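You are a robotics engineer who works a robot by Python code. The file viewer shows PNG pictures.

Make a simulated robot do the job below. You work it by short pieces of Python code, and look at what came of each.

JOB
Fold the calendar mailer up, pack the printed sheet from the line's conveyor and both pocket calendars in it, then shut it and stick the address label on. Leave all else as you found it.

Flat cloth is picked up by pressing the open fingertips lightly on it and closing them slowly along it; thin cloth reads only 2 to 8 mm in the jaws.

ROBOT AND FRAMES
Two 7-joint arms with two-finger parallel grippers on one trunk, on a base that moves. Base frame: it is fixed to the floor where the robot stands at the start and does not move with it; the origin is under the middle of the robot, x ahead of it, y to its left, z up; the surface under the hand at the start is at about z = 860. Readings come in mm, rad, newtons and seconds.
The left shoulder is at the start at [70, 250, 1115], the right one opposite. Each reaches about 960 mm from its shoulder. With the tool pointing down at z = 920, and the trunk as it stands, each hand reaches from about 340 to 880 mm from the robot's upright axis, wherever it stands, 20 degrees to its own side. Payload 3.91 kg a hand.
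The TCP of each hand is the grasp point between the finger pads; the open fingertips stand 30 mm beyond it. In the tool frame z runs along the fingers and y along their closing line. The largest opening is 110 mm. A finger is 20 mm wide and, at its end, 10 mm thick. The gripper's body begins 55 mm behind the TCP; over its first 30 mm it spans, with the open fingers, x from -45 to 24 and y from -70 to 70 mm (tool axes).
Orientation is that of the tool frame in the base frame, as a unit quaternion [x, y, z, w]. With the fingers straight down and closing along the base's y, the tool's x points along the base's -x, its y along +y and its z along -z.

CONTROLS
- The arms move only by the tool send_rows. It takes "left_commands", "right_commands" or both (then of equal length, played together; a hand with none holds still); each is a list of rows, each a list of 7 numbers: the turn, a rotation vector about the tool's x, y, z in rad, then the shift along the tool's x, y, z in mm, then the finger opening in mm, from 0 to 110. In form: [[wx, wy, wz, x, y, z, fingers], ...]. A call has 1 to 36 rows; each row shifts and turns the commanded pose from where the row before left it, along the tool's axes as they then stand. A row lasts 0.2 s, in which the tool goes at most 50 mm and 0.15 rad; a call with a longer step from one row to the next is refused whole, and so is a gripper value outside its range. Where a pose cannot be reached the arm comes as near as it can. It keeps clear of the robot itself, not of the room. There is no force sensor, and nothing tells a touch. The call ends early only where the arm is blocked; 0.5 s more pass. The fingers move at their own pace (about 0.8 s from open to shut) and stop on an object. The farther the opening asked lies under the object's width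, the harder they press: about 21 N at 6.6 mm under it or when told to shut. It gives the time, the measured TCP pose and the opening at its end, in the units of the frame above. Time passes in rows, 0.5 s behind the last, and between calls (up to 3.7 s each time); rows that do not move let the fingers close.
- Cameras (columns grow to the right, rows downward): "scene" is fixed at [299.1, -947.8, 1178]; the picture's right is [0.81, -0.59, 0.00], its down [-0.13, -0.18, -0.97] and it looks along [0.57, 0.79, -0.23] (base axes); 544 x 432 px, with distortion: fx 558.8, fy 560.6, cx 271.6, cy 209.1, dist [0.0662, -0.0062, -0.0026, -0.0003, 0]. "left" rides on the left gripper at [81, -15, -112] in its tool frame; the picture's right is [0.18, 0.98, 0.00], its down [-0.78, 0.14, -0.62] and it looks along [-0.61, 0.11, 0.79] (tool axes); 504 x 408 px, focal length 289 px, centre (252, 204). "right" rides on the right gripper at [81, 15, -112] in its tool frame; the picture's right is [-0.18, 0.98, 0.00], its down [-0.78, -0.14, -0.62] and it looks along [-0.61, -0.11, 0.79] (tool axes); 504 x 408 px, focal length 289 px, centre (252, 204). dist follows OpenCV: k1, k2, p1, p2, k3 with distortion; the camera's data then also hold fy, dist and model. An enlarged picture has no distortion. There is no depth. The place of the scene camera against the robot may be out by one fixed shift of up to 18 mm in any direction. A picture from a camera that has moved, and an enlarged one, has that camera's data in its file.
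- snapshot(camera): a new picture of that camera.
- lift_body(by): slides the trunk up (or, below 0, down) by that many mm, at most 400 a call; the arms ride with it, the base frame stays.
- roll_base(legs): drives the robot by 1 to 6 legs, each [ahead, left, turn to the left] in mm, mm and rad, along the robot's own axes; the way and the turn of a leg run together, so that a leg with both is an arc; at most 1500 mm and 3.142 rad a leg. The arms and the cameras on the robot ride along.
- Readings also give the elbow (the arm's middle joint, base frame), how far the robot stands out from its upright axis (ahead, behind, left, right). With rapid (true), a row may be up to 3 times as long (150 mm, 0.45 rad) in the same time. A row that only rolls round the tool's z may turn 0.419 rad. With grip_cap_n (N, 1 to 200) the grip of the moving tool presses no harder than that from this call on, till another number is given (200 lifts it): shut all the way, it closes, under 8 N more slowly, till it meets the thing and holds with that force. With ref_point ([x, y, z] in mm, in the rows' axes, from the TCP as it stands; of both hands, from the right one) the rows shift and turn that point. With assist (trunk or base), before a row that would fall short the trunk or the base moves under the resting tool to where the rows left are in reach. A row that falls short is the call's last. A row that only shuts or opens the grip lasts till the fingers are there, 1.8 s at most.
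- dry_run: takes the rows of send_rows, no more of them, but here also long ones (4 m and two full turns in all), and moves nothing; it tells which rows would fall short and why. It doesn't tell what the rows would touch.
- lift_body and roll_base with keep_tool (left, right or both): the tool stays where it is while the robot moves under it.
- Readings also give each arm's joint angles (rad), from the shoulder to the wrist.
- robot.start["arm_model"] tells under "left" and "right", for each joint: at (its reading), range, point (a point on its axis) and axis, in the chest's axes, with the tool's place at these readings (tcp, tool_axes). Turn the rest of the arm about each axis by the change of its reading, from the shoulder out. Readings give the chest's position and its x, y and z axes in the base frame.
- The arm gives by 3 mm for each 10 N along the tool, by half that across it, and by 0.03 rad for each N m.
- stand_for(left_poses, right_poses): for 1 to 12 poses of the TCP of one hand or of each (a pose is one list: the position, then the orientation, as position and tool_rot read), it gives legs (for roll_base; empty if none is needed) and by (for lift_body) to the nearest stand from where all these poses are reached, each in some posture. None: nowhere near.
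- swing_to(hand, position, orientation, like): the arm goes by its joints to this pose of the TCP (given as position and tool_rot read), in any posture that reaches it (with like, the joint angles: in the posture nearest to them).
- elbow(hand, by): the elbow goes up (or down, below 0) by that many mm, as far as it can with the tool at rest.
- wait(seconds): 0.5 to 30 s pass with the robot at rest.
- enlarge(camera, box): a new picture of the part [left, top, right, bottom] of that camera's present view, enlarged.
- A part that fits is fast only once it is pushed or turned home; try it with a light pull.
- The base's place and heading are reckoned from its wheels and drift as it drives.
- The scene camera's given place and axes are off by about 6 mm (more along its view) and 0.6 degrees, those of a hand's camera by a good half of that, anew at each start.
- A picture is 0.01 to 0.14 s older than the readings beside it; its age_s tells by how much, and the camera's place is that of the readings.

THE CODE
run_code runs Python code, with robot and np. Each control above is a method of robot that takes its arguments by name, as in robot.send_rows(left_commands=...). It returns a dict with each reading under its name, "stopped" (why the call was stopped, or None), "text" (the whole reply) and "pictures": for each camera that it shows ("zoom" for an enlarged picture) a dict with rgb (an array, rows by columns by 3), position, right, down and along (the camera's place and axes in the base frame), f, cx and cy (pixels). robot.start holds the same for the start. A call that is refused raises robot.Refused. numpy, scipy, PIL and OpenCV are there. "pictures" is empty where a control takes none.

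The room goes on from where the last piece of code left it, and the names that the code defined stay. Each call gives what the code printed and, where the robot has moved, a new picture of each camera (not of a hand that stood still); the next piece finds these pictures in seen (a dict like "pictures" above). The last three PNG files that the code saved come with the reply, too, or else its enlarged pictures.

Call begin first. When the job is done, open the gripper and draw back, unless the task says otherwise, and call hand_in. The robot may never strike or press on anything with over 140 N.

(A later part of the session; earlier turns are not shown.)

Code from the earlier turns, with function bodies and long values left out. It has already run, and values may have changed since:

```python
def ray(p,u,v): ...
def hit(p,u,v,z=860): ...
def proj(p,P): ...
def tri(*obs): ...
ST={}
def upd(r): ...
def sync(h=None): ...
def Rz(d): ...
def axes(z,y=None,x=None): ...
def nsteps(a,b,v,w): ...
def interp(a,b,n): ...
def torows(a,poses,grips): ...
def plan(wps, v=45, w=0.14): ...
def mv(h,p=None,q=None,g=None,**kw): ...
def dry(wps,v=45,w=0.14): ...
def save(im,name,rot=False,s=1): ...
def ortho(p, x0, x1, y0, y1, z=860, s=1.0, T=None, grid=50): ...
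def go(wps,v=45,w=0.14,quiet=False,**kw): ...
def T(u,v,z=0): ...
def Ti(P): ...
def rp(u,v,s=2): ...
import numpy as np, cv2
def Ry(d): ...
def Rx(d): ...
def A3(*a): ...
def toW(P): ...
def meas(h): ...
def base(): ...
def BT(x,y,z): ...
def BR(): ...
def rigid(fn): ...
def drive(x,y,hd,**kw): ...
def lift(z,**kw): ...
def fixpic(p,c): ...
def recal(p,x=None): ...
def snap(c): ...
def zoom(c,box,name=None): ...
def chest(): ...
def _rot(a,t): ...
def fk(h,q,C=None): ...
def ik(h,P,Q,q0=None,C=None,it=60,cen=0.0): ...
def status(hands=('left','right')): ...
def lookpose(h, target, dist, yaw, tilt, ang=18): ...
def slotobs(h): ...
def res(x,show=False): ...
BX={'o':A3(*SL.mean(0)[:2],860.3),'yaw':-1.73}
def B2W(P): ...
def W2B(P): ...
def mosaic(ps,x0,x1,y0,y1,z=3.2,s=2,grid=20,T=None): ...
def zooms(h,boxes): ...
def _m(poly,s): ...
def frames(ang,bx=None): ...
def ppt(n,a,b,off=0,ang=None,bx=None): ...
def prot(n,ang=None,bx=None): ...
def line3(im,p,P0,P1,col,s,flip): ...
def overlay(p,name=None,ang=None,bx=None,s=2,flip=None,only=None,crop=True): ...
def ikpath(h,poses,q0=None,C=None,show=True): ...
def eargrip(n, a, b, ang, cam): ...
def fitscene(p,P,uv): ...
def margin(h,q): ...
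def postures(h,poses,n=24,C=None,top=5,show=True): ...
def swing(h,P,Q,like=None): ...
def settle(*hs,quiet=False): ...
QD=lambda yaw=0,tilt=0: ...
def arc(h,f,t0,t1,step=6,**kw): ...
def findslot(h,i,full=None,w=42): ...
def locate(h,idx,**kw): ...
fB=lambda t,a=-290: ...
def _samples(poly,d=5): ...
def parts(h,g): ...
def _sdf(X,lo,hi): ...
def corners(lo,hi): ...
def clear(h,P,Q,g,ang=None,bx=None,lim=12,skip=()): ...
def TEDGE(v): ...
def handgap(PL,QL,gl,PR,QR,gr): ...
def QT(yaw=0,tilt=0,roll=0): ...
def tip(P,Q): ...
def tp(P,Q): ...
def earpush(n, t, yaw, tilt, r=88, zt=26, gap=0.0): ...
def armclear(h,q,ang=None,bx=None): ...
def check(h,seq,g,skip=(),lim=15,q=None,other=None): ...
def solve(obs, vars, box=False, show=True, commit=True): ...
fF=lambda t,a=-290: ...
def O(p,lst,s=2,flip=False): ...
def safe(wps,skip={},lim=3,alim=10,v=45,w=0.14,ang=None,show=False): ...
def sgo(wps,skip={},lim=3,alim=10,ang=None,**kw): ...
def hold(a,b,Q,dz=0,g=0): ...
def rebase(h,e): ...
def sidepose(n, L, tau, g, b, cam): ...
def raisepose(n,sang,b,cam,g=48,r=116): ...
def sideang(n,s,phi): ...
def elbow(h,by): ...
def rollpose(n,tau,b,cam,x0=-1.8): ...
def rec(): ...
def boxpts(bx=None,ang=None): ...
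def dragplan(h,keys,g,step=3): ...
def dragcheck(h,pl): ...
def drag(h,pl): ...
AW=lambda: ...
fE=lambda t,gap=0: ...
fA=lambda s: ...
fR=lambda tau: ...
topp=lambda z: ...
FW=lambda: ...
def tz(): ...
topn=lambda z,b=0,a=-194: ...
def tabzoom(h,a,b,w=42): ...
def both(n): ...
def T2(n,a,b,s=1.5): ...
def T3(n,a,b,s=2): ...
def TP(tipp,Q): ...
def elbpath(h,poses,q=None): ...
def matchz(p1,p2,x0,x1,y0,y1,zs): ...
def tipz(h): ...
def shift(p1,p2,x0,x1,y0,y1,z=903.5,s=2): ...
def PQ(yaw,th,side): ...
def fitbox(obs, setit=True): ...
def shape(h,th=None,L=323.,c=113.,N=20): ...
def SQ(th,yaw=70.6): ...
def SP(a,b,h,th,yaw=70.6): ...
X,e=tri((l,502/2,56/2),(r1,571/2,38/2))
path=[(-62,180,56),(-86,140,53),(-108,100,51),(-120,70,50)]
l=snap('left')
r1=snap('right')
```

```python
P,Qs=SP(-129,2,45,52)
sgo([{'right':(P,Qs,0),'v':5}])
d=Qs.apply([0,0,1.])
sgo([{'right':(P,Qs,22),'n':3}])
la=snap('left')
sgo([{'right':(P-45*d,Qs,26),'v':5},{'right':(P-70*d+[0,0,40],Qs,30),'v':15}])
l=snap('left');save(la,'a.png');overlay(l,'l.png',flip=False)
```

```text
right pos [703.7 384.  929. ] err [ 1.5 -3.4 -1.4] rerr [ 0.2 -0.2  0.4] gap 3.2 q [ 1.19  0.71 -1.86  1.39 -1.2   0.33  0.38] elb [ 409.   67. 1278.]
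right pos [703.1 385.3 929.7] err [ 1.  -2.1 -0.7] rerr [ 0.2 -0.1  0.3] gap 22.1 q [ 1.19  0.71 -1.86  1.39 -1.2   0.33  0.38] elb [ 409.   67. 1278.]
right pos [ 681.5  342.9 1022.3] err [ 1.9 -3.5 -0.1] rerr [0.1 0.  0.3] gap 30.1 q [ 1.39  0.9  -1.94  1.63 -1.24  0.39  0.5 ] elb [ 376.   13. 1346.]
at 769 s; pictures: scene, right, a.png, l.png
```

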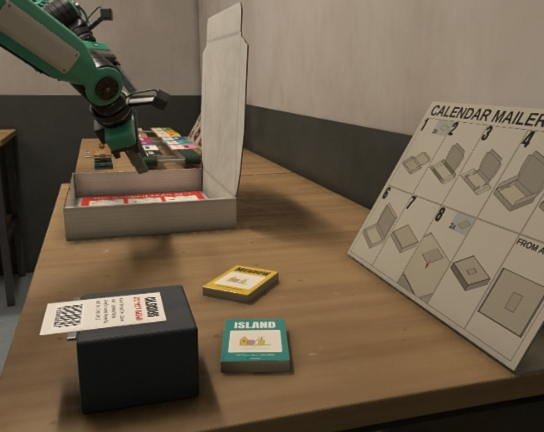

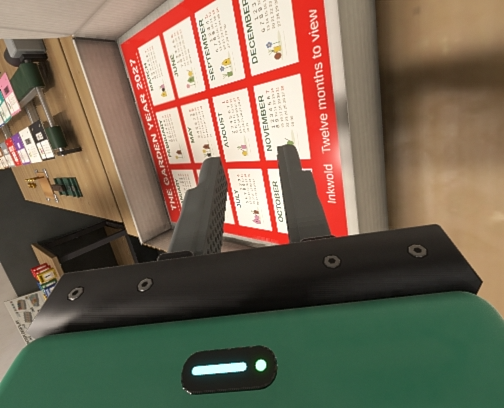

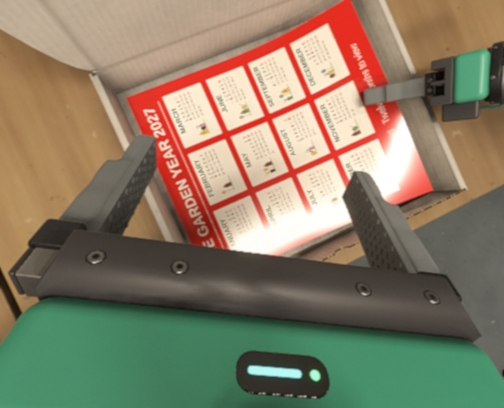

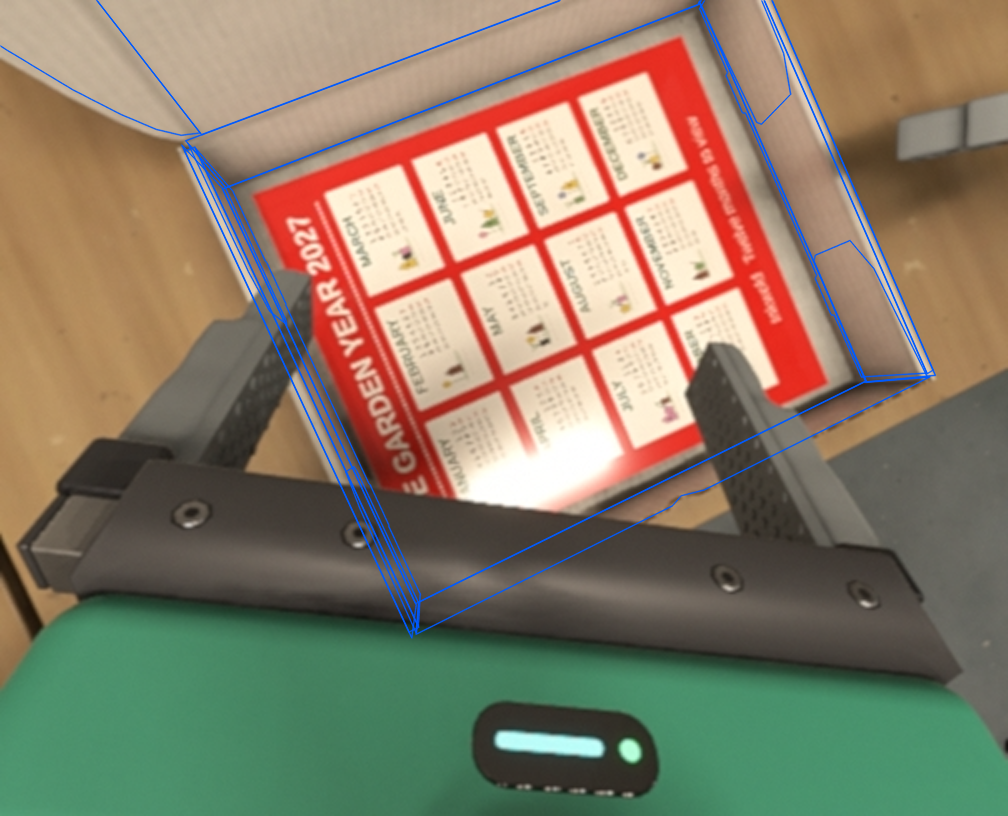

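```python
go([{'right':((640,300,1120),Rz(FW())*PQ(50,55,-1),110),'left':((590,760,1160),QT(-5,42),110),'v':25}])
drive(46,330,0)
status()
q,e1,e2=ik('right',np.array([660,-40,1130.]),QT(0,25),q0=np.array([0.87,0.8,-1.11,2.0,0.5,-1.35,-2.04]));print(q,e1,e2)
swing('right',(660,-40,1130),QT(0,25),like=q)
drive(120,330,0)
status()
r1=snap('right');save(r1,'r.png',s=2)
```

```text
left pos [ 588.2  759.4 1160.3] err [-1.8 -0.6  0.3] rerr [ 0.1 -0.1 -0.2] gap 110.0 q [ 1.26  0.94 -1.53  2.29  0.58 -1.33 -1.78] elb [ 354. 1129. 1323.]
right pos [ 640.   298.2 1119.2] err [ 0.  -1.8 -0.8] rerr [ 0.1 -0.1  0.1] gap 109.9 q [ 1.42  1.19 -1.83  2.03 -2.32  0.4   1.46] elb [ 285.  -52. 1366.]
base [ 47.9 326.3   0.2] chest z 1397.0 None []
left pos [ 586.9  522.8 1158.8] err [0. 0. 0.] rerr [0. 0. 0.] gap 110.0 q [ 1.26  0.94 -1.53  2.29  0.58 -1.33 -1.78] elb [ 357.  892. 1321.]
right pos [ 640.3   60.6 1118.2] err [0. 0. 0.] rerr [0. 0. 0.] gap 109.9 q [ 1.42  1.19 -1.83  2.03 -2.32  0.4   1.46] elb [ 286. -285. 1368.]
[ 0.935  1.087 -1.023  1.884  1.005 -1.3   -2.397] 0.13420400455064524 0.011788760941157635
right pos [ 659.1  -39.6 1130.1] err [-0.9  0.4  0.1] rerr [0.  0.1 0.2] gap 109.9 q [ 0.94  1.1  -1.02  1.9   1.01 -1.3  -2.39] elb [ 284. -272. 1289.]
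base [119.8 330.1   0.1] chest z 1397.1 None []
left pos [ 658.4  526.6 1160.7] err [0. 0. 0.] rerr [0. 0. 0.] gap 110.0 q [ 1.26  0.94 -1.53  2.29  0.58 -1.33 -1.78] elb [ 425.  897. 1321.]
right pos [ 730.8  -36.9 1131.4] err [0. 0. 0.] rerr [0. 0. 0.] gap 109.9 q [ 0.94  1.1  -1.02  1.9   1.   -1.3  -2.39] elb [ 356. -268. 1287.]
at 781 s; pictures: scene, right, left, r.png
```

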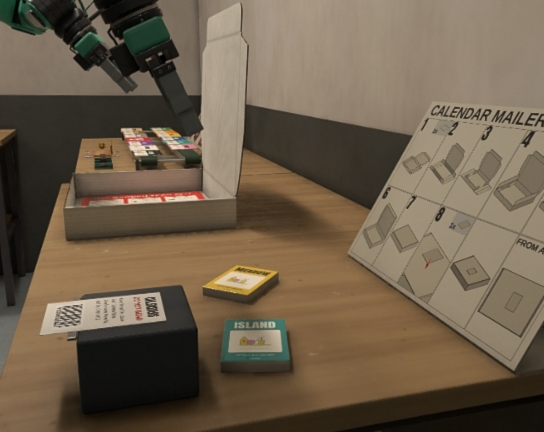

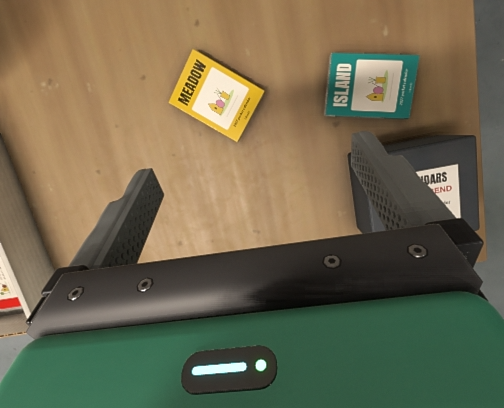

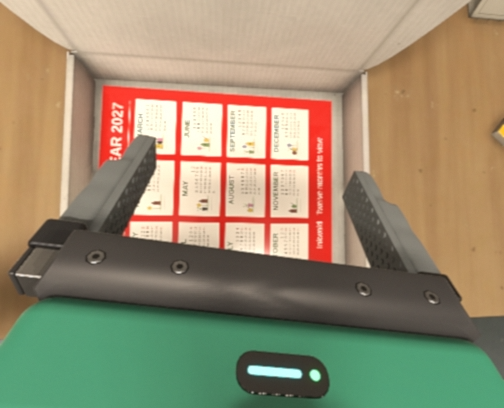

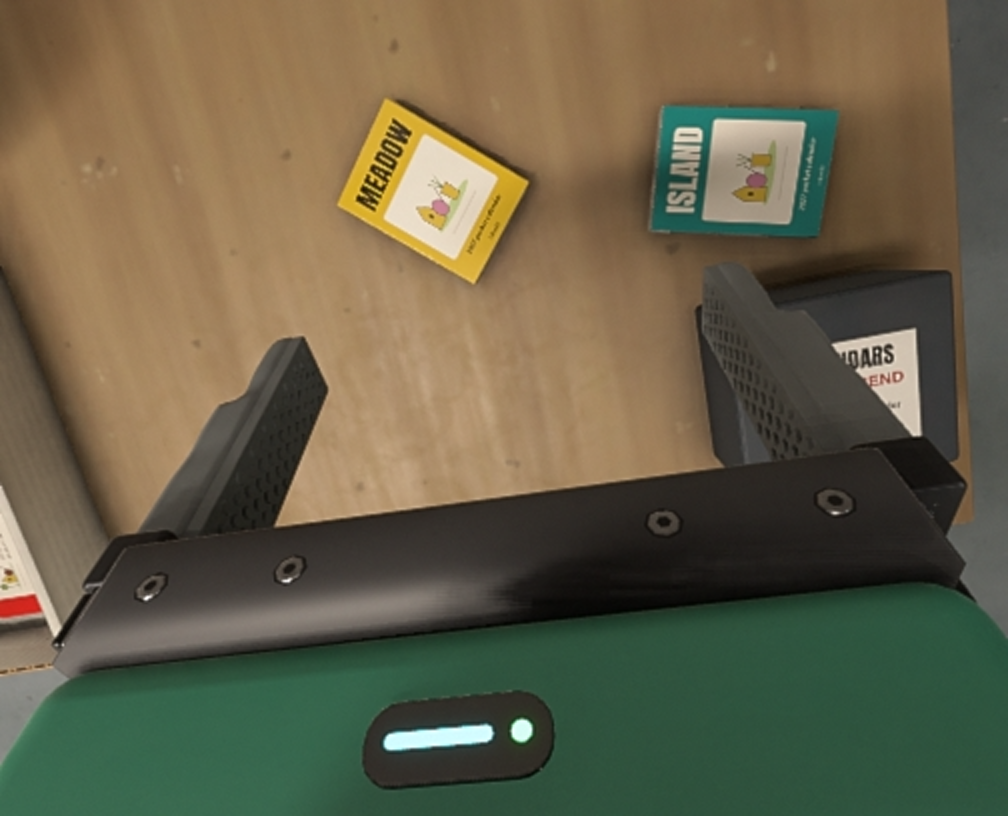

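```python
ra=r1
go([{'right':((700,-190,1110),QT(0,20),110)}])
rb=snap('right');l=snap('left')
save(rb,'r.png',s=2);overlay(l,'l.png',flip=False)
for z in (872,):
    print([np.round(hit(ra,u/2,v/2,z),1) for u,v in [(387,98),(529,182),(475,284),(337,204)]])
    print([np.round(hit(ra,u/2,v/2,z),1) for u,v in [(665,106),(838,110),(819,237),(652,230)]])
```

```text
right pos [ 700.9 -189.5 1109.2] err [ 0.9  0.5 -0.8] rerr [ 0.1 -0.1 -0.2] gap 109.9 q [ 0.84  1.33 -0.99  1.74  1.25 -1.14 -2.73] elb [ 282. -304. 1332.]
[array([881.3,  34.8, 872. ]), array([814.7, -46.8, 872. ]), array([756.8,  -0.1, 872. ]), array([824.3,  82.6, 872. ])]
[array([ 843.2, -137.1,  872. ]), array([ 821.3, -238.5,  872. ]), array([ 748.4, -223.9,  872. ]), array([ 771.1, -120.9,  872. ])]
at 783 s; pictures: scene, right, r.png, l.png
```

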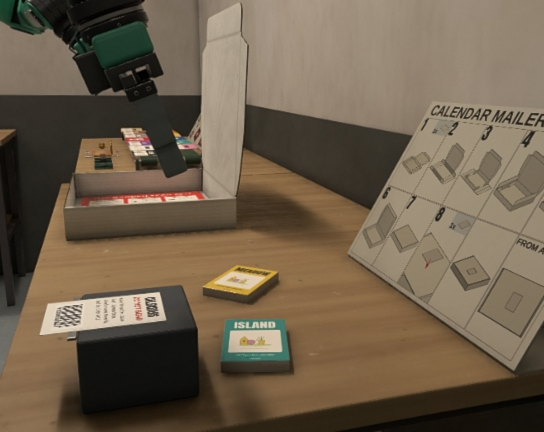

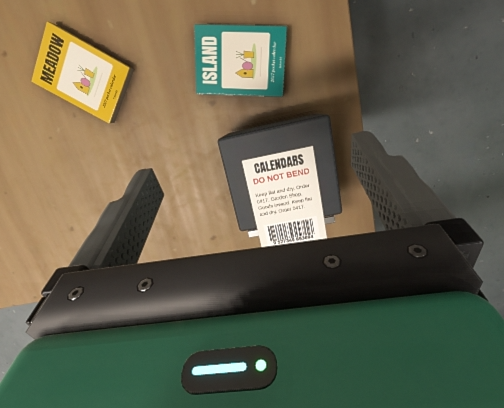

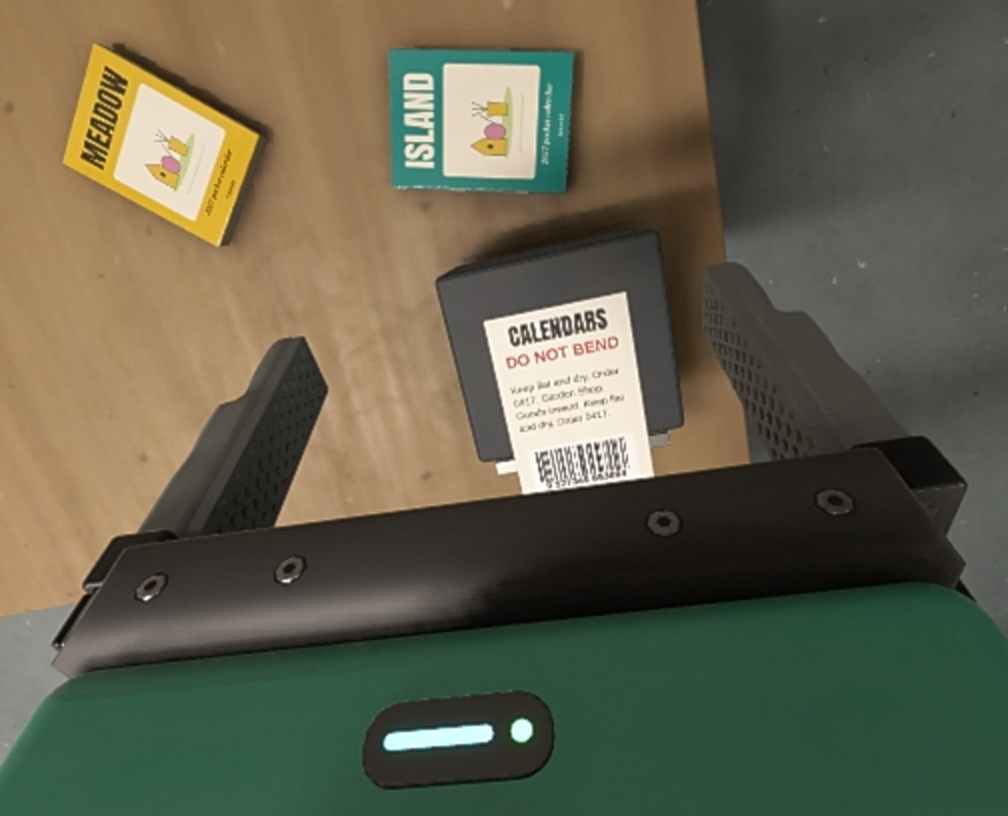

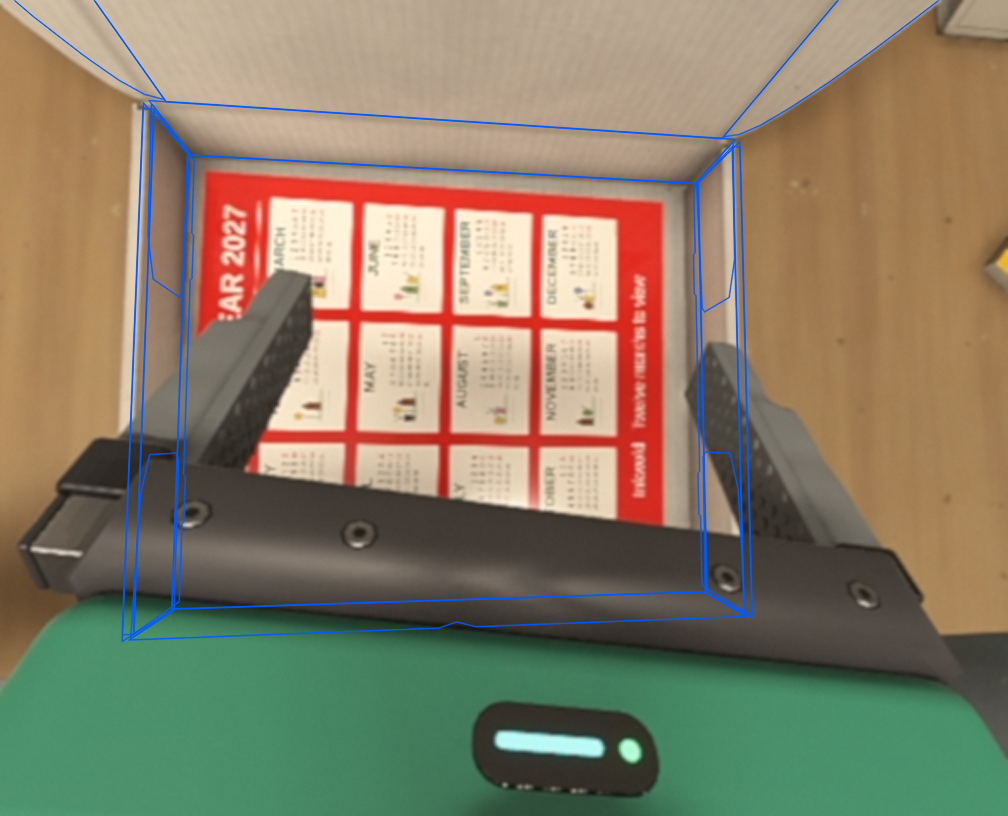

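```python
for a,b_ in [((387,98),(95,43)),((529,182),(259,135)),((475,284),(219,247)),((337,204),(62,161)),((665,106),(389,49)),((838,110),(575,54)),((819,237),(566,192)),((652,230),(393,187)),((916,329),(626,292)),((951,271),(659,230))]:
    X,e=tri((ra,a[0]/2,a[1]/2),(rb,b_[0]/2,b_[1]/2));print(np.round(X,1),e)
fitbox([(l,200,-166,66,133,104),(l,-200,-166,66,737,142)],setit=False)
for off in (0,-180):
    print(off)
    elbpath('right',[((760,-50,1050),QT(off/4,10)),((800,0,1020),QT(25+off/2,0)),((800,0,1020),QT(50+off*0.8,0)),((819,18,980),QT(50.8+off,0)),((819,18,892),QT(50.8+off,0)),((796,-180,892),QT(77.6+off,0)),((700,300,1030),QT(60+off,0)),((700,560,900),QT(60+off,0))])
```

```text
[879.2  33.4 878.8] [0.0, 0.0]
[814.  -46.9 877.7] [0.2, 0.2]
[756.8  -1.  878.5] [0.0, 0.0]
[823.4  80.3 878.9] [0.3, 0.3]
[ 841.8 -135.6  879.2] [0.1, 0.1]
[ 820.8 -238.2  872.6] [0.4, 0.4]
[ 748.7 -222.1  876.2] [0.2, 0.2]
[ 770.9 -119.9  877.9] [0.0, 0.0]
[ 692.8 -243.   938.9] [0.2, 0.2]
[ 720.4 -263.5  934.6] [0.2, 0.2]
[696.8 537.2  92.7] [[-0.1, 1.1], [0.1, -1.1]]
0
[ 760  -50 1050] [ 0.93  0.92 -1.06  1.56  1.11 -1.4  -2.58] e 0.0 0.002 elb [ 402. -227. 1252.] wr [ 727.  -50. 1237.]
[ 800    0 1020] [ 1.44  0.72 -1.86  1.29  1.57 -1.18 -2.98] e 2.8 0.786 elb [ 500. -169. 1351.] wr [ 797.    3. 1210.]
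[ 800    0 1020] [ 1.73  0.79 -2.24  1.51  1.41 -0.99 -2.98] e 81.2 21.242 elb [ 480. -193. 1431.] wr [ 749.  -20. 1243.]
[819  18 980] [ 1.66  0.72 -2.24  1.4   1.39 -0.93 -2.98] e 93.1 22.466 elb [ 502. -170. 1413.] wr [ 768.   -9. 1212.]
[819  18 892] [ 1.47  0.59 -2.25  1.26  1.36 -0.77 -2.98] e 32.0 16.256 elb [ 528. -128. 1351.] wr [ 765.   25. 1110.]
[ 796 -180  892] [ 1.46  0.78 -2.55  1.32  0.8  -0.33 -2.98] e 65.7 27.216 elb [ 480. -191. 1350.] wr [ 665. -126. 1035.]
[ 700  300 1030] [ 1.68  0.2  -2.21  1.53  1.73 -0.96 -2.94] e 0.2 0.011 elb [ 583.   17. 1429.] wr [ 700.  300. 1220.]
[700 560 900] [ 1.18 -0.38 -1.97  0.69  1.48 -1.11 -2.98] e 19.4 3.372 elb [ 522.  247. 1251.] wr [ 676.  547. 1096.]
-180
[ 760  -50 1050] [ 0.93  0.86 -1.03  1.54  1.   -1.54 -1.78] e 0.0 0.0 elb [ 415. -211. 1241.] wr [ 737.  -27. 1237.]
[ 800    0 1020] [ 0.95  0.66 -0.98  1.27  1.06 -1.58 -1.54] e 0.0 0.0 elb [ 462. -151. 1216.] wr [ 800.   -0. 1210.]
[ 800    0 1020] [ 0.92  0.64 -0.92  1.27  1.02 -1.61 -1.05] e 0.1 0.015 elb [ 459. -146. 1206.] wr [ 800.   -0. 1210.]
[819  18 980] [ 0.88  0.53 -0.86  1.13  0.92 -1.57 -0.5 ] e 0.0 0.0 elb [ 471. -108. 1183.] wr [ 819.   18. 1170.]
[819  18 892] [ 0.83  0.45 -0.89  0.93  0.88 -1.39 -0.57] e 0.2 0.006 elb [ 470.  -79. 1160.] wr [ 819.   18. 1082.]
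[ 796 -180  892] [ 0.85  0.66 -0.88  0.75  1.05 -1.3  -1.39] e 0.0 0.002 elb [ 443. -151. 1191.] wr [ 796. -180. 1082.]
[ 700  300 1030] [ 0.84  0.23 -1.    1.53  0.82 -1.82 -0.06] e 0.3 0.026 elb [ 489.    5. 1142.] wr [ 700.  300. 1220.]
[700 560 900] [ 0.98 -0.38 -1.42  0.57  0.95 -1.3  -0.02] e 23.6 2.041 elb [ 492.  248. 1197.] wr [ 699.  537. 1090.]
at 783 s; pictures: none, as the robot has not moved
```

```python
BX['o']=np.array([697.,537,860.3]);BX['yaw']=92.7
go([{'left':((640,800,1230),QT(-25,45),110),'right':((740,-80,1130),QT(-30,10),110)}])
lift(1325)
QM=QT(50.8-180,0)
go([{'right':((790,0,1020),QT(-80,0),104)},{'right':((818.5,17,960),QM,104)}])
r1=snap('right');save(r1,'r.png',s=2)
```

```text
NOTE left hand out of reach, approached as far as the arm can row 7 (row 7: joint 7 at its end (1 is at the shoulder); short by 27.0 mm and 0.035 rad)
STOPPED None
left pos [ 641.1  774.6 1223.3] err [  1.1 -25.4  -6.7] rerr [-0.1  0.6  1.8] gap 110.0 q [ 1.32  1.64 -1.44  2.12  1.43 -0.68 -3.01] elb [ 183.  984. 1403.]
right pos [ 741.7  -80.7 1127.6] err [ 1.7 -0.7 -2.4] rerr [ 0.1 -0.1  0. ] gap 109.9 q [ 1.    1.01 -0.99  1.68  1.13 -1.59 -2.05] elb [ 388. -249. 1287.]
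Traceback (most recent call last):
  File "code149", line 2, in <module>
    go([{'left':((640,800,1230),QT(-25,45),110),'right':((740,-80,1130),QT(-30,10),110)}])
    ~~^^^^^^^^^^^^^^^^^^^^^^^^^^^^^^^^^^^^^^^^^^^^^^^^^^^^^^^^^^^^^^^^^^^^^^^^^^^^^^^^^^^^
  File "code11", line 14, in go
    raise RuntimeError('stopped')
RuntimeError: stopped
at 786 s; pictures: scene, right, left
```

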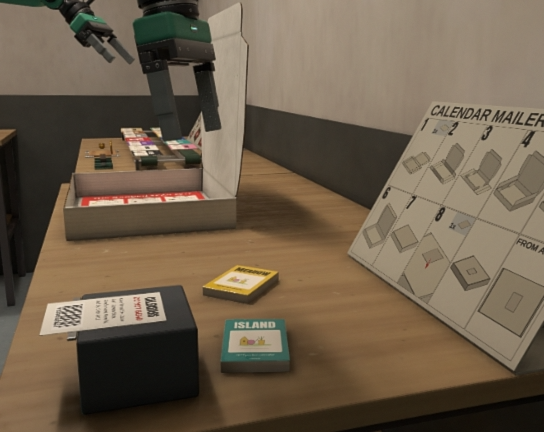

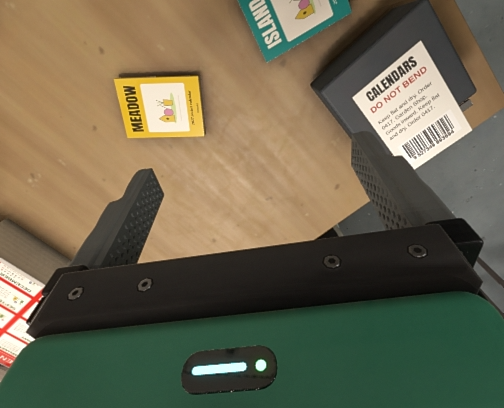

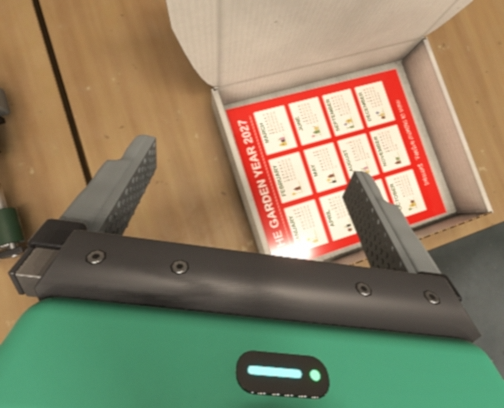

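```python
go([{'left':((630,770,1230),QT(-10,45),110)}])
lift(1325)
QM=QT(50.8-180,0)
go([{'right':((790,0,1020),QT(-80,0),104)},{'right':((818.5,17,960),QM,104)}])
r1=snap('right');save(r1,'r.png',s=2)
```

```text
left pos [ 631.2  770.  1229.3] err [ 1.2  0.  -0.7] rerr [ 0.  -0.4  0.4] gap 110.0 q [ 1.32  1.65 -1.43  2.24  1.08 -0.77 -2.52] elb [ 179.  980. 1401.]
base [119.5 330.    0.1] chest z 1326.0 None []
right pos [817.4  17.7 958.8] err [-1.1  0.7 -1.2] rerr [-0.2  0.   0.1] gap 104.1 q [ 0.94  0.58 -0.88  1.23  0.98 -1.65 -0.45] elb [ 473. -126. 1134.]
at 791 s; pictures: scene, right, left, r.png
```

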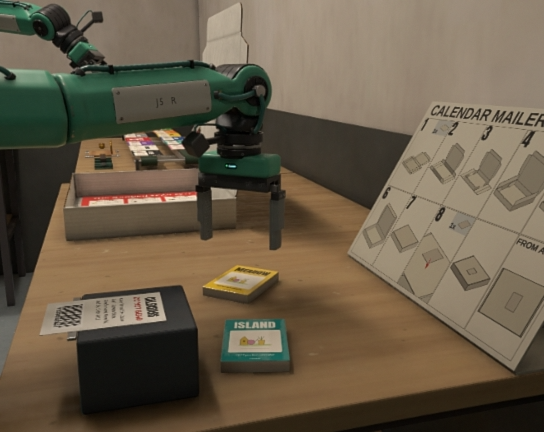

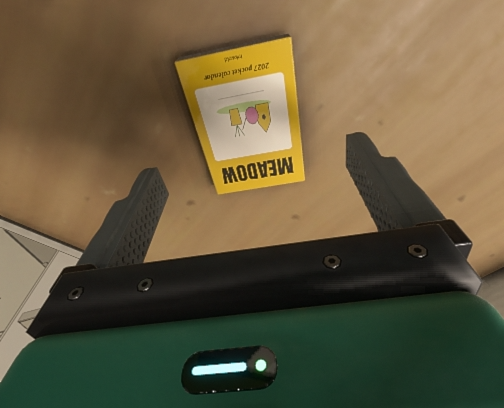

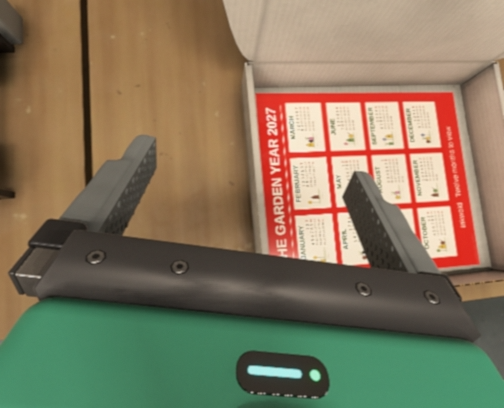

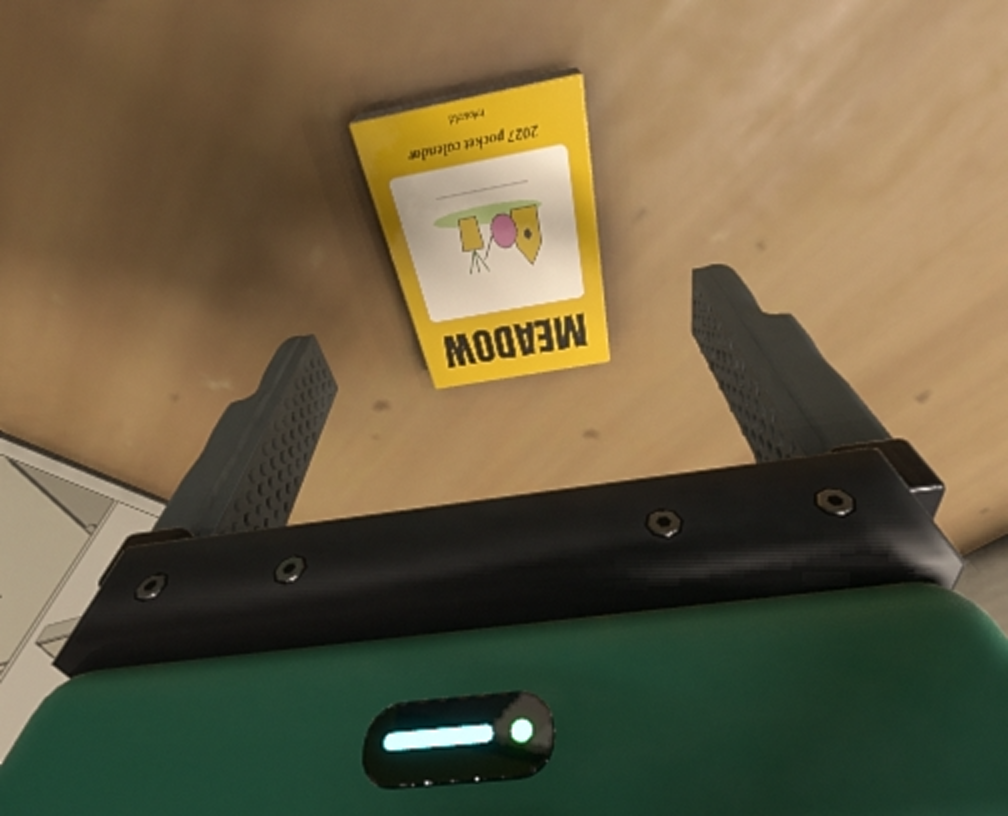

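```python
C4=np.array([hit(r1,u/2,v/2,875) for u,v in [(348,124),(581,73),(609,361),(436,388)]]);print(np.round(C4,1),C4.mean(0),np.linalg.norm(C4-np.roll(C4,1,0),axis=1))
c=C4.mean(0)
assert np.hypot(c[0]-818.5,c[1]-17)<8
go([{'right':((c[0],c[1],915),QM,104),'v':20},{'right':((c[0],c[1],894),QM,104),'v':8},{'right':((c[0],c[1],894),QM,80),'n':3},{'right':((c[0],c[1],894),QM,60),'n':3}])
go([{'right':((c[0],c[1],915),QM,60),'v':8},{'right':((c[0]-30,c[1],1010),QM,60),'v':25}])
```

```text
[[816.  -47.1 875. ]
 [758.5  -0.5 875. ]
 [824.8  81.1 875. ]
 [881.7  34.8 875. ]] [820.275  17.083 875.   ] [104.932  73.951 105.185  73.379]
right pos [820.4  17.5 891.7] err [ 0.1  0.5 -2.3] rerr [0.1 0.1 0.3] gap 73.3 q [ 0.88  0.54 -0.9   1.12  0.94 -1.53 -0.5 ] elb [ 468. -110. 1112.]
right pos [ 790.    16.5 1009.2] err [-0.3 -0.6 -0.8] rerr [0.2 0.1 0.3] gap 73.3 q [ 0.94  0.66 -0.85  1.41  1.04 -1.75 -0.37] elb [ 461. -151. 1142.]
at 796 s; pictures: scene, right
```

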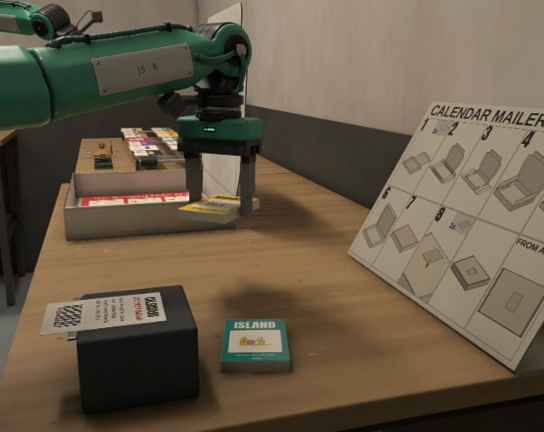

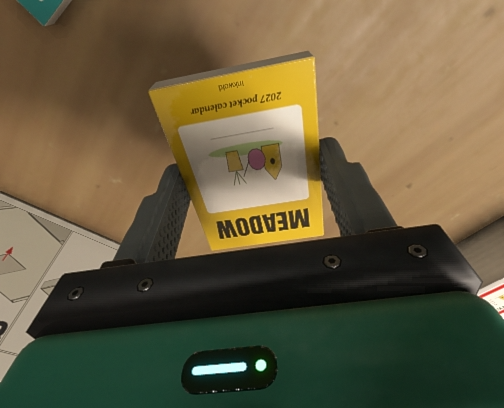

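```python
QB=QT(FW()-180,0)
def BP(a,b,z): p=B2W(np.array([a,b,0.]));p[2]=z;return p
sgo([{'right':((690,200,1010),QT(-155,0),60),'v':30},{'right':(BP(35,15,1010),QB,60),'v':30},{'right':(BP(35,15,915),QB,60),'v':20}])
e=meas('right')[0][2]-915
sgo([{'right':(BP(35,15,897-e),QB,60),'v':5}])
sgo([{'right':(BP(35,15,897-e),QB,92),'n':3},{'right':(BP(35,15,1010),QB,92),'v':20}])
QI=QT(77.6-180,0)
sgo([{'right':((700,200,1020),QT(-140,0),104),'v':35},{'right':((796,-179,1020),QI,104),'v':35},{'right':((796,-179,965),QI,104),'v':20}])
r1=snap('right');save(r1,'r.png',s=2);save(snap('left'),'l.png')
```

```text
right pos [680.7 571.8 914.8] err [ 0.3  0.5 -0.2] rerr [0.2 0.2 0.1] gap 73.3 q [ 1.06 -0.35 -1.4   0.81  0.99 -1.48  1.1 ] elb [ 515.  241. 1148.]
right pos [680.3 570.7 899.1] err [-0.  -0.5  1.9] rerr [0.1 0.1 0.1] gap 73.3 q [ 1.08 -0.36 -1.47  0.77  1.05 -1.42  1.1 ] elb [ 515.  243. 1153.]
right pos [ 680.   570.6 1009.5] err [-0.4 -0.7 -0.5] rerr [ 0.1  0.1 -0.1] gap 92.1 q [ 1.21 -0.31 -1.38  0.97  1.12 -1.61  1.2 ] elb [ 543.  220. 1192.]
right pos [ 794.  -179.6  965.1] err [-2.  -0.6  0.1] rerr [-0.   0.2 -0.4] gap 104.4 q [ 1.17  0.92 -1.33  1.1   1.4  -1.39 -1.17] elb [ 433. -224. 1226.]
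at 812 s; pictures: scene, right, r.png, l.png
```

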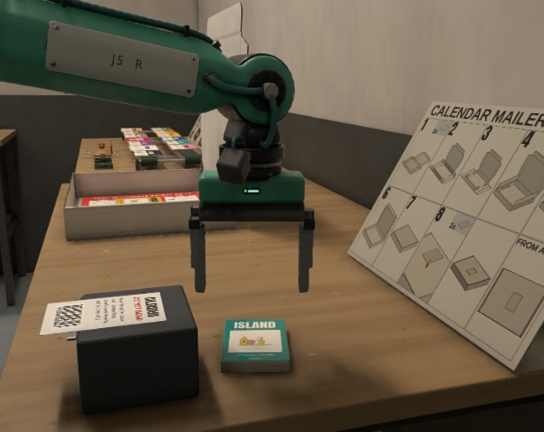

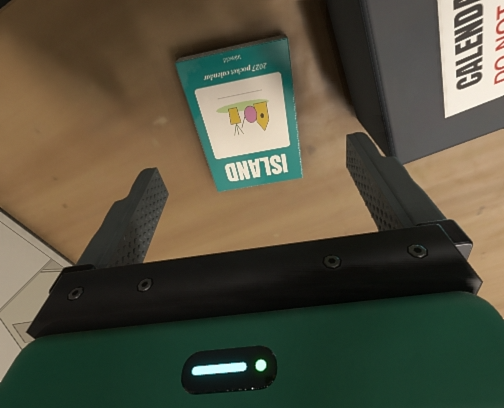

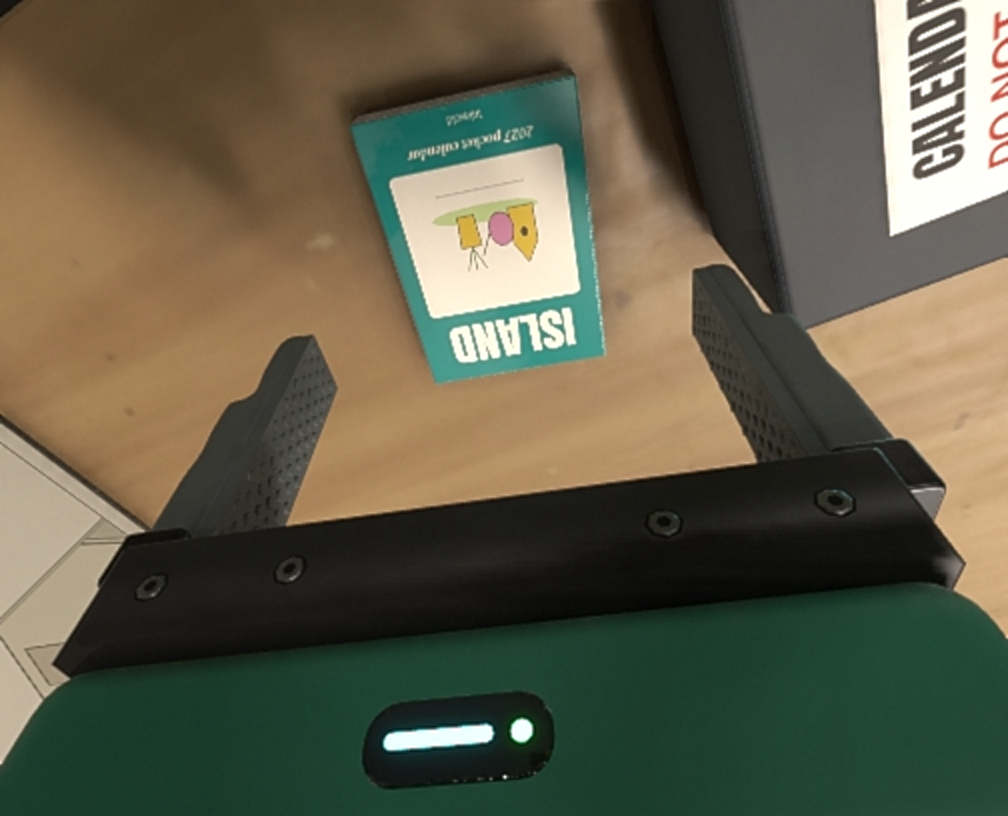

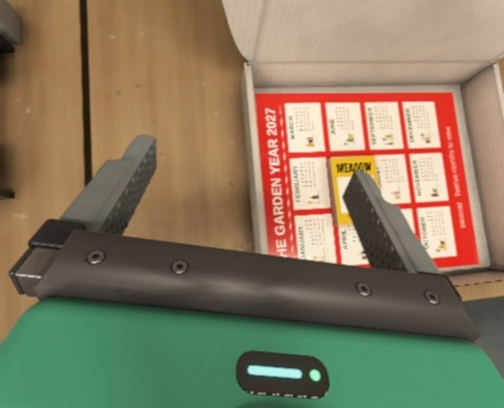

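```python
C4=np.array([hit(r1,u/2,v/2,875) for u,v in [(351,124),(574,75),(605,355),(435,383)]]);c=C4.mean(0);print(np.round(C4,1),c, 'disp corner',hit(r1,795/2,328/2,936),hit(r1,725/2,0,936))
assert np.hypot(c[0]-796,c[1]+179)<8
go([{'right':((c[0]+1,c[1],940),QI,92),'v':10,'n':3},{'right':((c[0]+1,c[1],894),QI,92),'v':10},{'right':((c[0]+1,c[1],894),QI,80),'n':3},{'right':((c[0]+1,c[1],894),QI,60),'n':3}])
zg=meas('right')[0][2]
go([{'right':((c[0]+1,c[1],915),QI,60),'v':8},{'right':((c[0],c[1]+10,1010),QI,60),'v':20}])
assert ST['right_finger_gap']>68
sgo([{'right':((700,200,1010),QT(-150,0),60),'v':30},{'right':(BP(-80,15,1010),QB,60),'v':30},{'right':(BP(-80,15,915),QB,60),'v':20}])
e=meas('right')[0][2]-915
zr=zg+6.5-e
sgo([{'right':(BP(-80,15,zr),QB,60),'v':5}])
sgo([{'right':(BP(-80,15,zr),QB,92),'n':3},{'right':(BP(-80,15,1010),QB,92),'v':20},{'right':(BP(-120,60,1080),QT(-150,-5),110),'v':25}])
save(snap('left'),'l.png',s=2)
```

```text
[[ 821.8 -237.6  875. ]
 [ 750.6 -221.7  875. ]
 [ 772.9 -119.   875. ]
 [ 845.1 -135.   875. ]] [ 797.611 -178.304  875.   ] disp corner [ 716.452 -146.76   936.   ] [ 720.614 -232.409  936.   ]
right pos [ 797.5 -177.9  893.9] err [-1.1  0.4 -0.1] rerr [-0.1  0.2 -0.1] gap 73.3 q [ 1.09  0.84 -1.36  0.97  1.39 -1.27 -1.23] elb [ 442. -199. 1199.]
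right pos [ 796.  -168.9 1009.8] err [-1.7 -0.5 -0.2] rerr [-0.   0.2 -0.2] gap 73.3 q [ 1.23  0.94 -1.33  1.17  1.4  -1.46 -1.13] elb [ 430. -229. 1243.]
right pos [685.9 457.3 915.3] err [0.1 0.9 0.3] rerr [ 0.2 -0.1  0.1] gap 73.3 q [ 1.07 -0.03 -1.45  1.21  1.06 -1.51  1.18] elb [ 541.  113. 1135.]
right pos [686.  457.  899.6] err [ 0.2  0.6 -0.5] rerr [0.1 0.  0.1] gap 73.3 q [ 1.06 -0.03 -1.46  1.19  1.04 -1.49  1.17] elb [ 537.  116. 1132.]
right pos [ 643.8  414.8 1079.7] err [ 1.1  0.5 -0.3] rerr [ 0.1  0.5 -0.1] gap 110.2 q [ 1.26  0.15 -1.36  1.68  1.21 -1.7   0.94] elb [ 573.   43. 1206.]
at 830 s; pictures: scene, right, l.png
```

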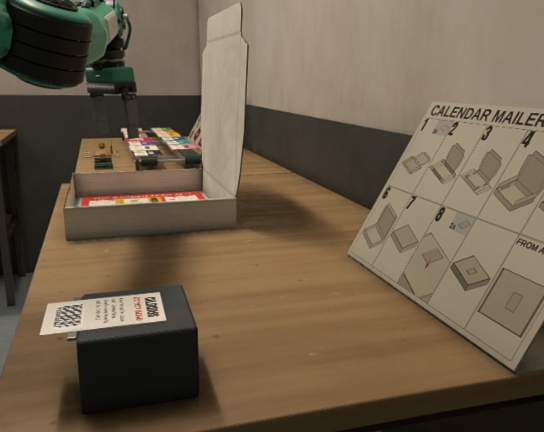

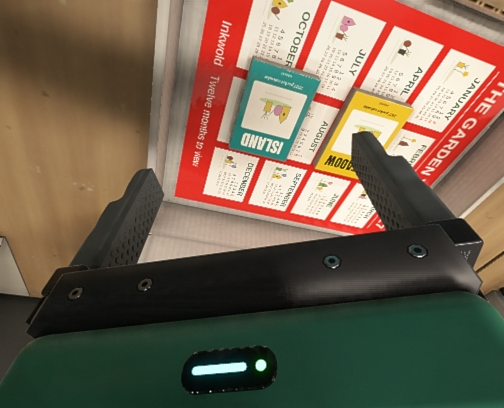

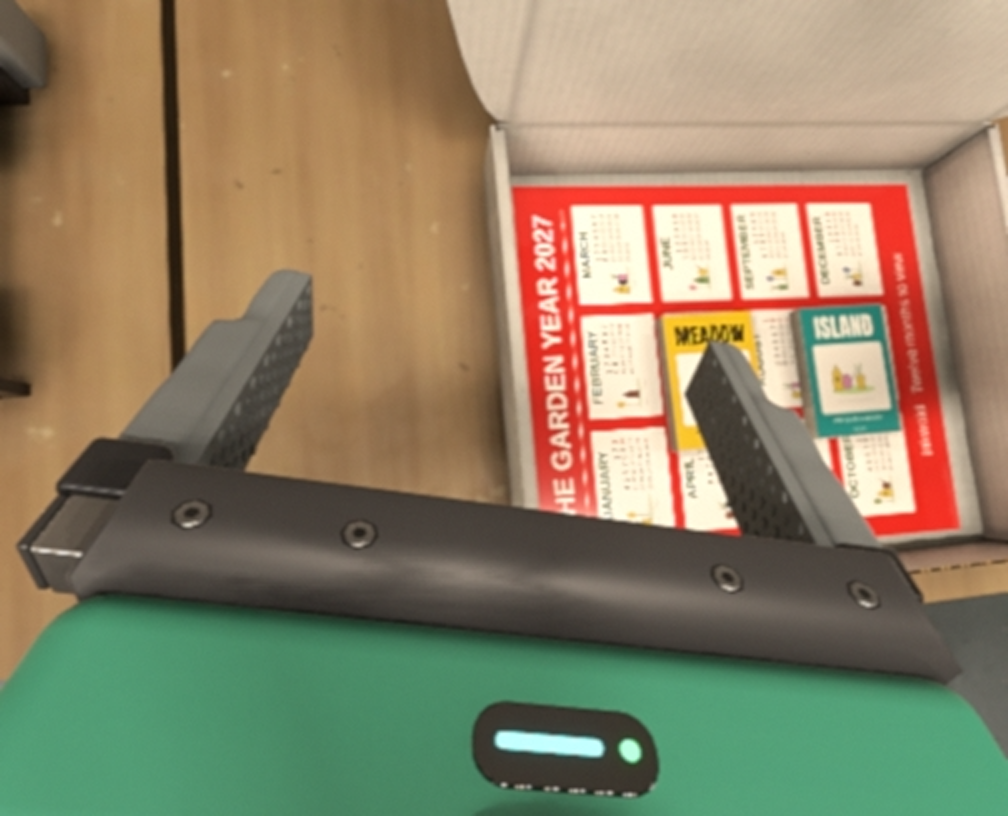

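```python
lift(1400)
go([{'left':((620,600,1250),QT(0,55),110),'right':((620,200,1180),QT(-90,5),110)}])
go([{'right':((610,100,1220),QT(-20,30),110)},{'right':((620,80,1250),QT(10,70),110)}])
drive(100,540,0)
status()
go([{'left':((620,790,1250),QT(-15,85),110),'right':((620,300,1250),QT(22,85),110)}])
l=snap('left');r1=snap('right')
overlay(l,'l.png',flip=False);overlay(r1,'r.png',flip=False)
```

```text
base [119.5 330.    0.1] chest z 1401.2 None []
left pos [ 619.5  599.6 1252.1] err [-0.5 -0.4  2.1] rerr [-0.2  0.3 -0.2] gap 110.0 q [ 1.3   1.21 -1.44  2.52  0.48 -1.35 -1.74] elb [ 340.  949. 1367.]
right pos [ 618.9  200.9 1181.5] err [-1.1  0.9  1.5] rerr [ 0.2 -0.3  0.4] gap 110.2 q [ 1.34  0.64 -1.39  2.01  1.4  -1.77 -0.22] elb [ 516. -141. 1331.]
NOTE right hand out of reach, approached as far as the arm can row 15 (row 15: joint 4 at its end (1 is at the shoulder); short by 6.0 mm and 0.122 rad)
STOPPED None
right pos [ 617.9   87.1 1236.1] err [ -2.1   7.1 -13.9] rerr [  1.4  17.1 -12. ] gap 110.2 q [ 1.54  1.12 -1.71  2.52  0.5  -1.4  -1.54] elb [ 383. -270. 1386.]
Traceback (most recent call last):
  File "code154", line 3, in <module>
    go([{'right':((610,100,1220),QT(-20,30),110)},{'right':((620,80,1250),QT(10,70),110)}])
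    ~~^^^^^^^^^^^^^^^^^^^^^^^^^^^^^^^^^^^^^^^^^^^^^^^^^^^^^^^^^^^^^^^^^^^^^^^^^^^^^^^^^^^^^
  File "code11", line 14, in go
    raise RuntimeError('stopped')
RuntimeError: stopped
at 837 s; pictures: scene, right, left
```

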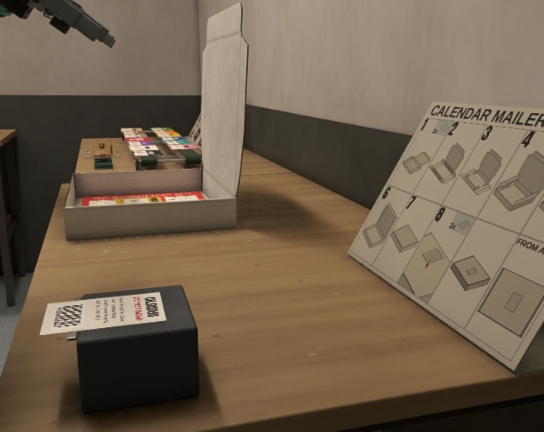

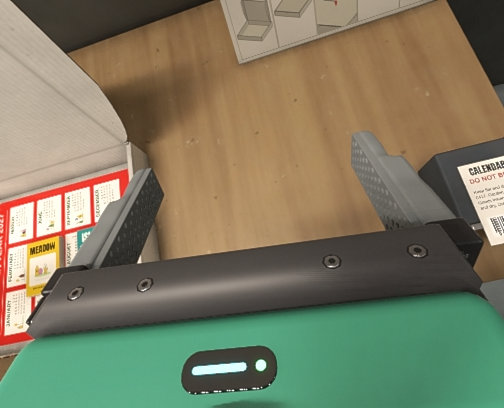

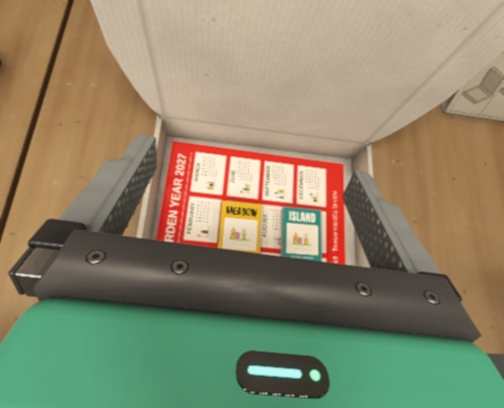

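```python
go([{'left':((660,600,1250),QT(0,55),110),'right':((660,80,1236),QT(15,55),110)}])
drive(80,540,0)
status()
go([{'left':((650,780,1250),QT(-15,85),110),'right':((650,300,1250),QT(25,85),110)}])
l=snap('left');r1=snap('right')
overlay(l,'l.png',flip=False);overlay(r1,'r.png',flip=False)
```

```text
left pos [ 659.8  597.1 1252.5] err [-0.2 -2.9  2.5] rerr [-0.   0.5 -0.3] gap 110.0 q [ 1.43  1.17 -1.51  2.41  0.55 -1.3  -1.77] elb [ 363.  942. 1366.]
right pos [ 657.6   79.9 1236.7] err [-2.4 -0.1  0.7] rerr [ 0.2 -0.3 -0.2] gap 110.2 q [ 1.6   1.23 -1.76  2.4   0.55 -0.96 -1.88] elb [ 341. -291. 1393.]
base [ 77.9 539.6   0.4] chest z 1391.3 None []
left pos [ 620.7  803.8 1252.3] err [0. 0. 0.] rerr [0. 0. 0.] gap 110.0 q [ 1.43  1.16 -1.51  2.41  0.54 -1.31 -1.76] elb [ 321. 1145. 1369.]
right pos [ 619.7  288.  1235.9] err [0. 0. 0.] rerr [0. 0. 0.] gap 110.2 q [ 1.6   1.23 -1.76  2.4   0.55 -0.96 -1.87] elb [ 303.  -84. 1393.]
left pos [ 650.5  778.6 1250.8] err [ 0.5 -1.4  0.8] rerr [ 0.  -0.1 -0.2] gap 110.0 q [ 1.12  1.2  -1.51  2.32 -0.39 -0.87 -1.44] elb [ 296. 1153. 1329.]
right pos [ 649.1  299.6 1249.3] err [-0.9 -0.4 -0.7] rerr [-0.2 -0.  -0. ] gap 110.2 q [ 1.22  1.26 -1.61  2.29 -0.48 -0.64 -1.34] elb [ 285.  -88. 1351.]
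at 843 s; pictures: scene, right, left, l.png, r.png
```

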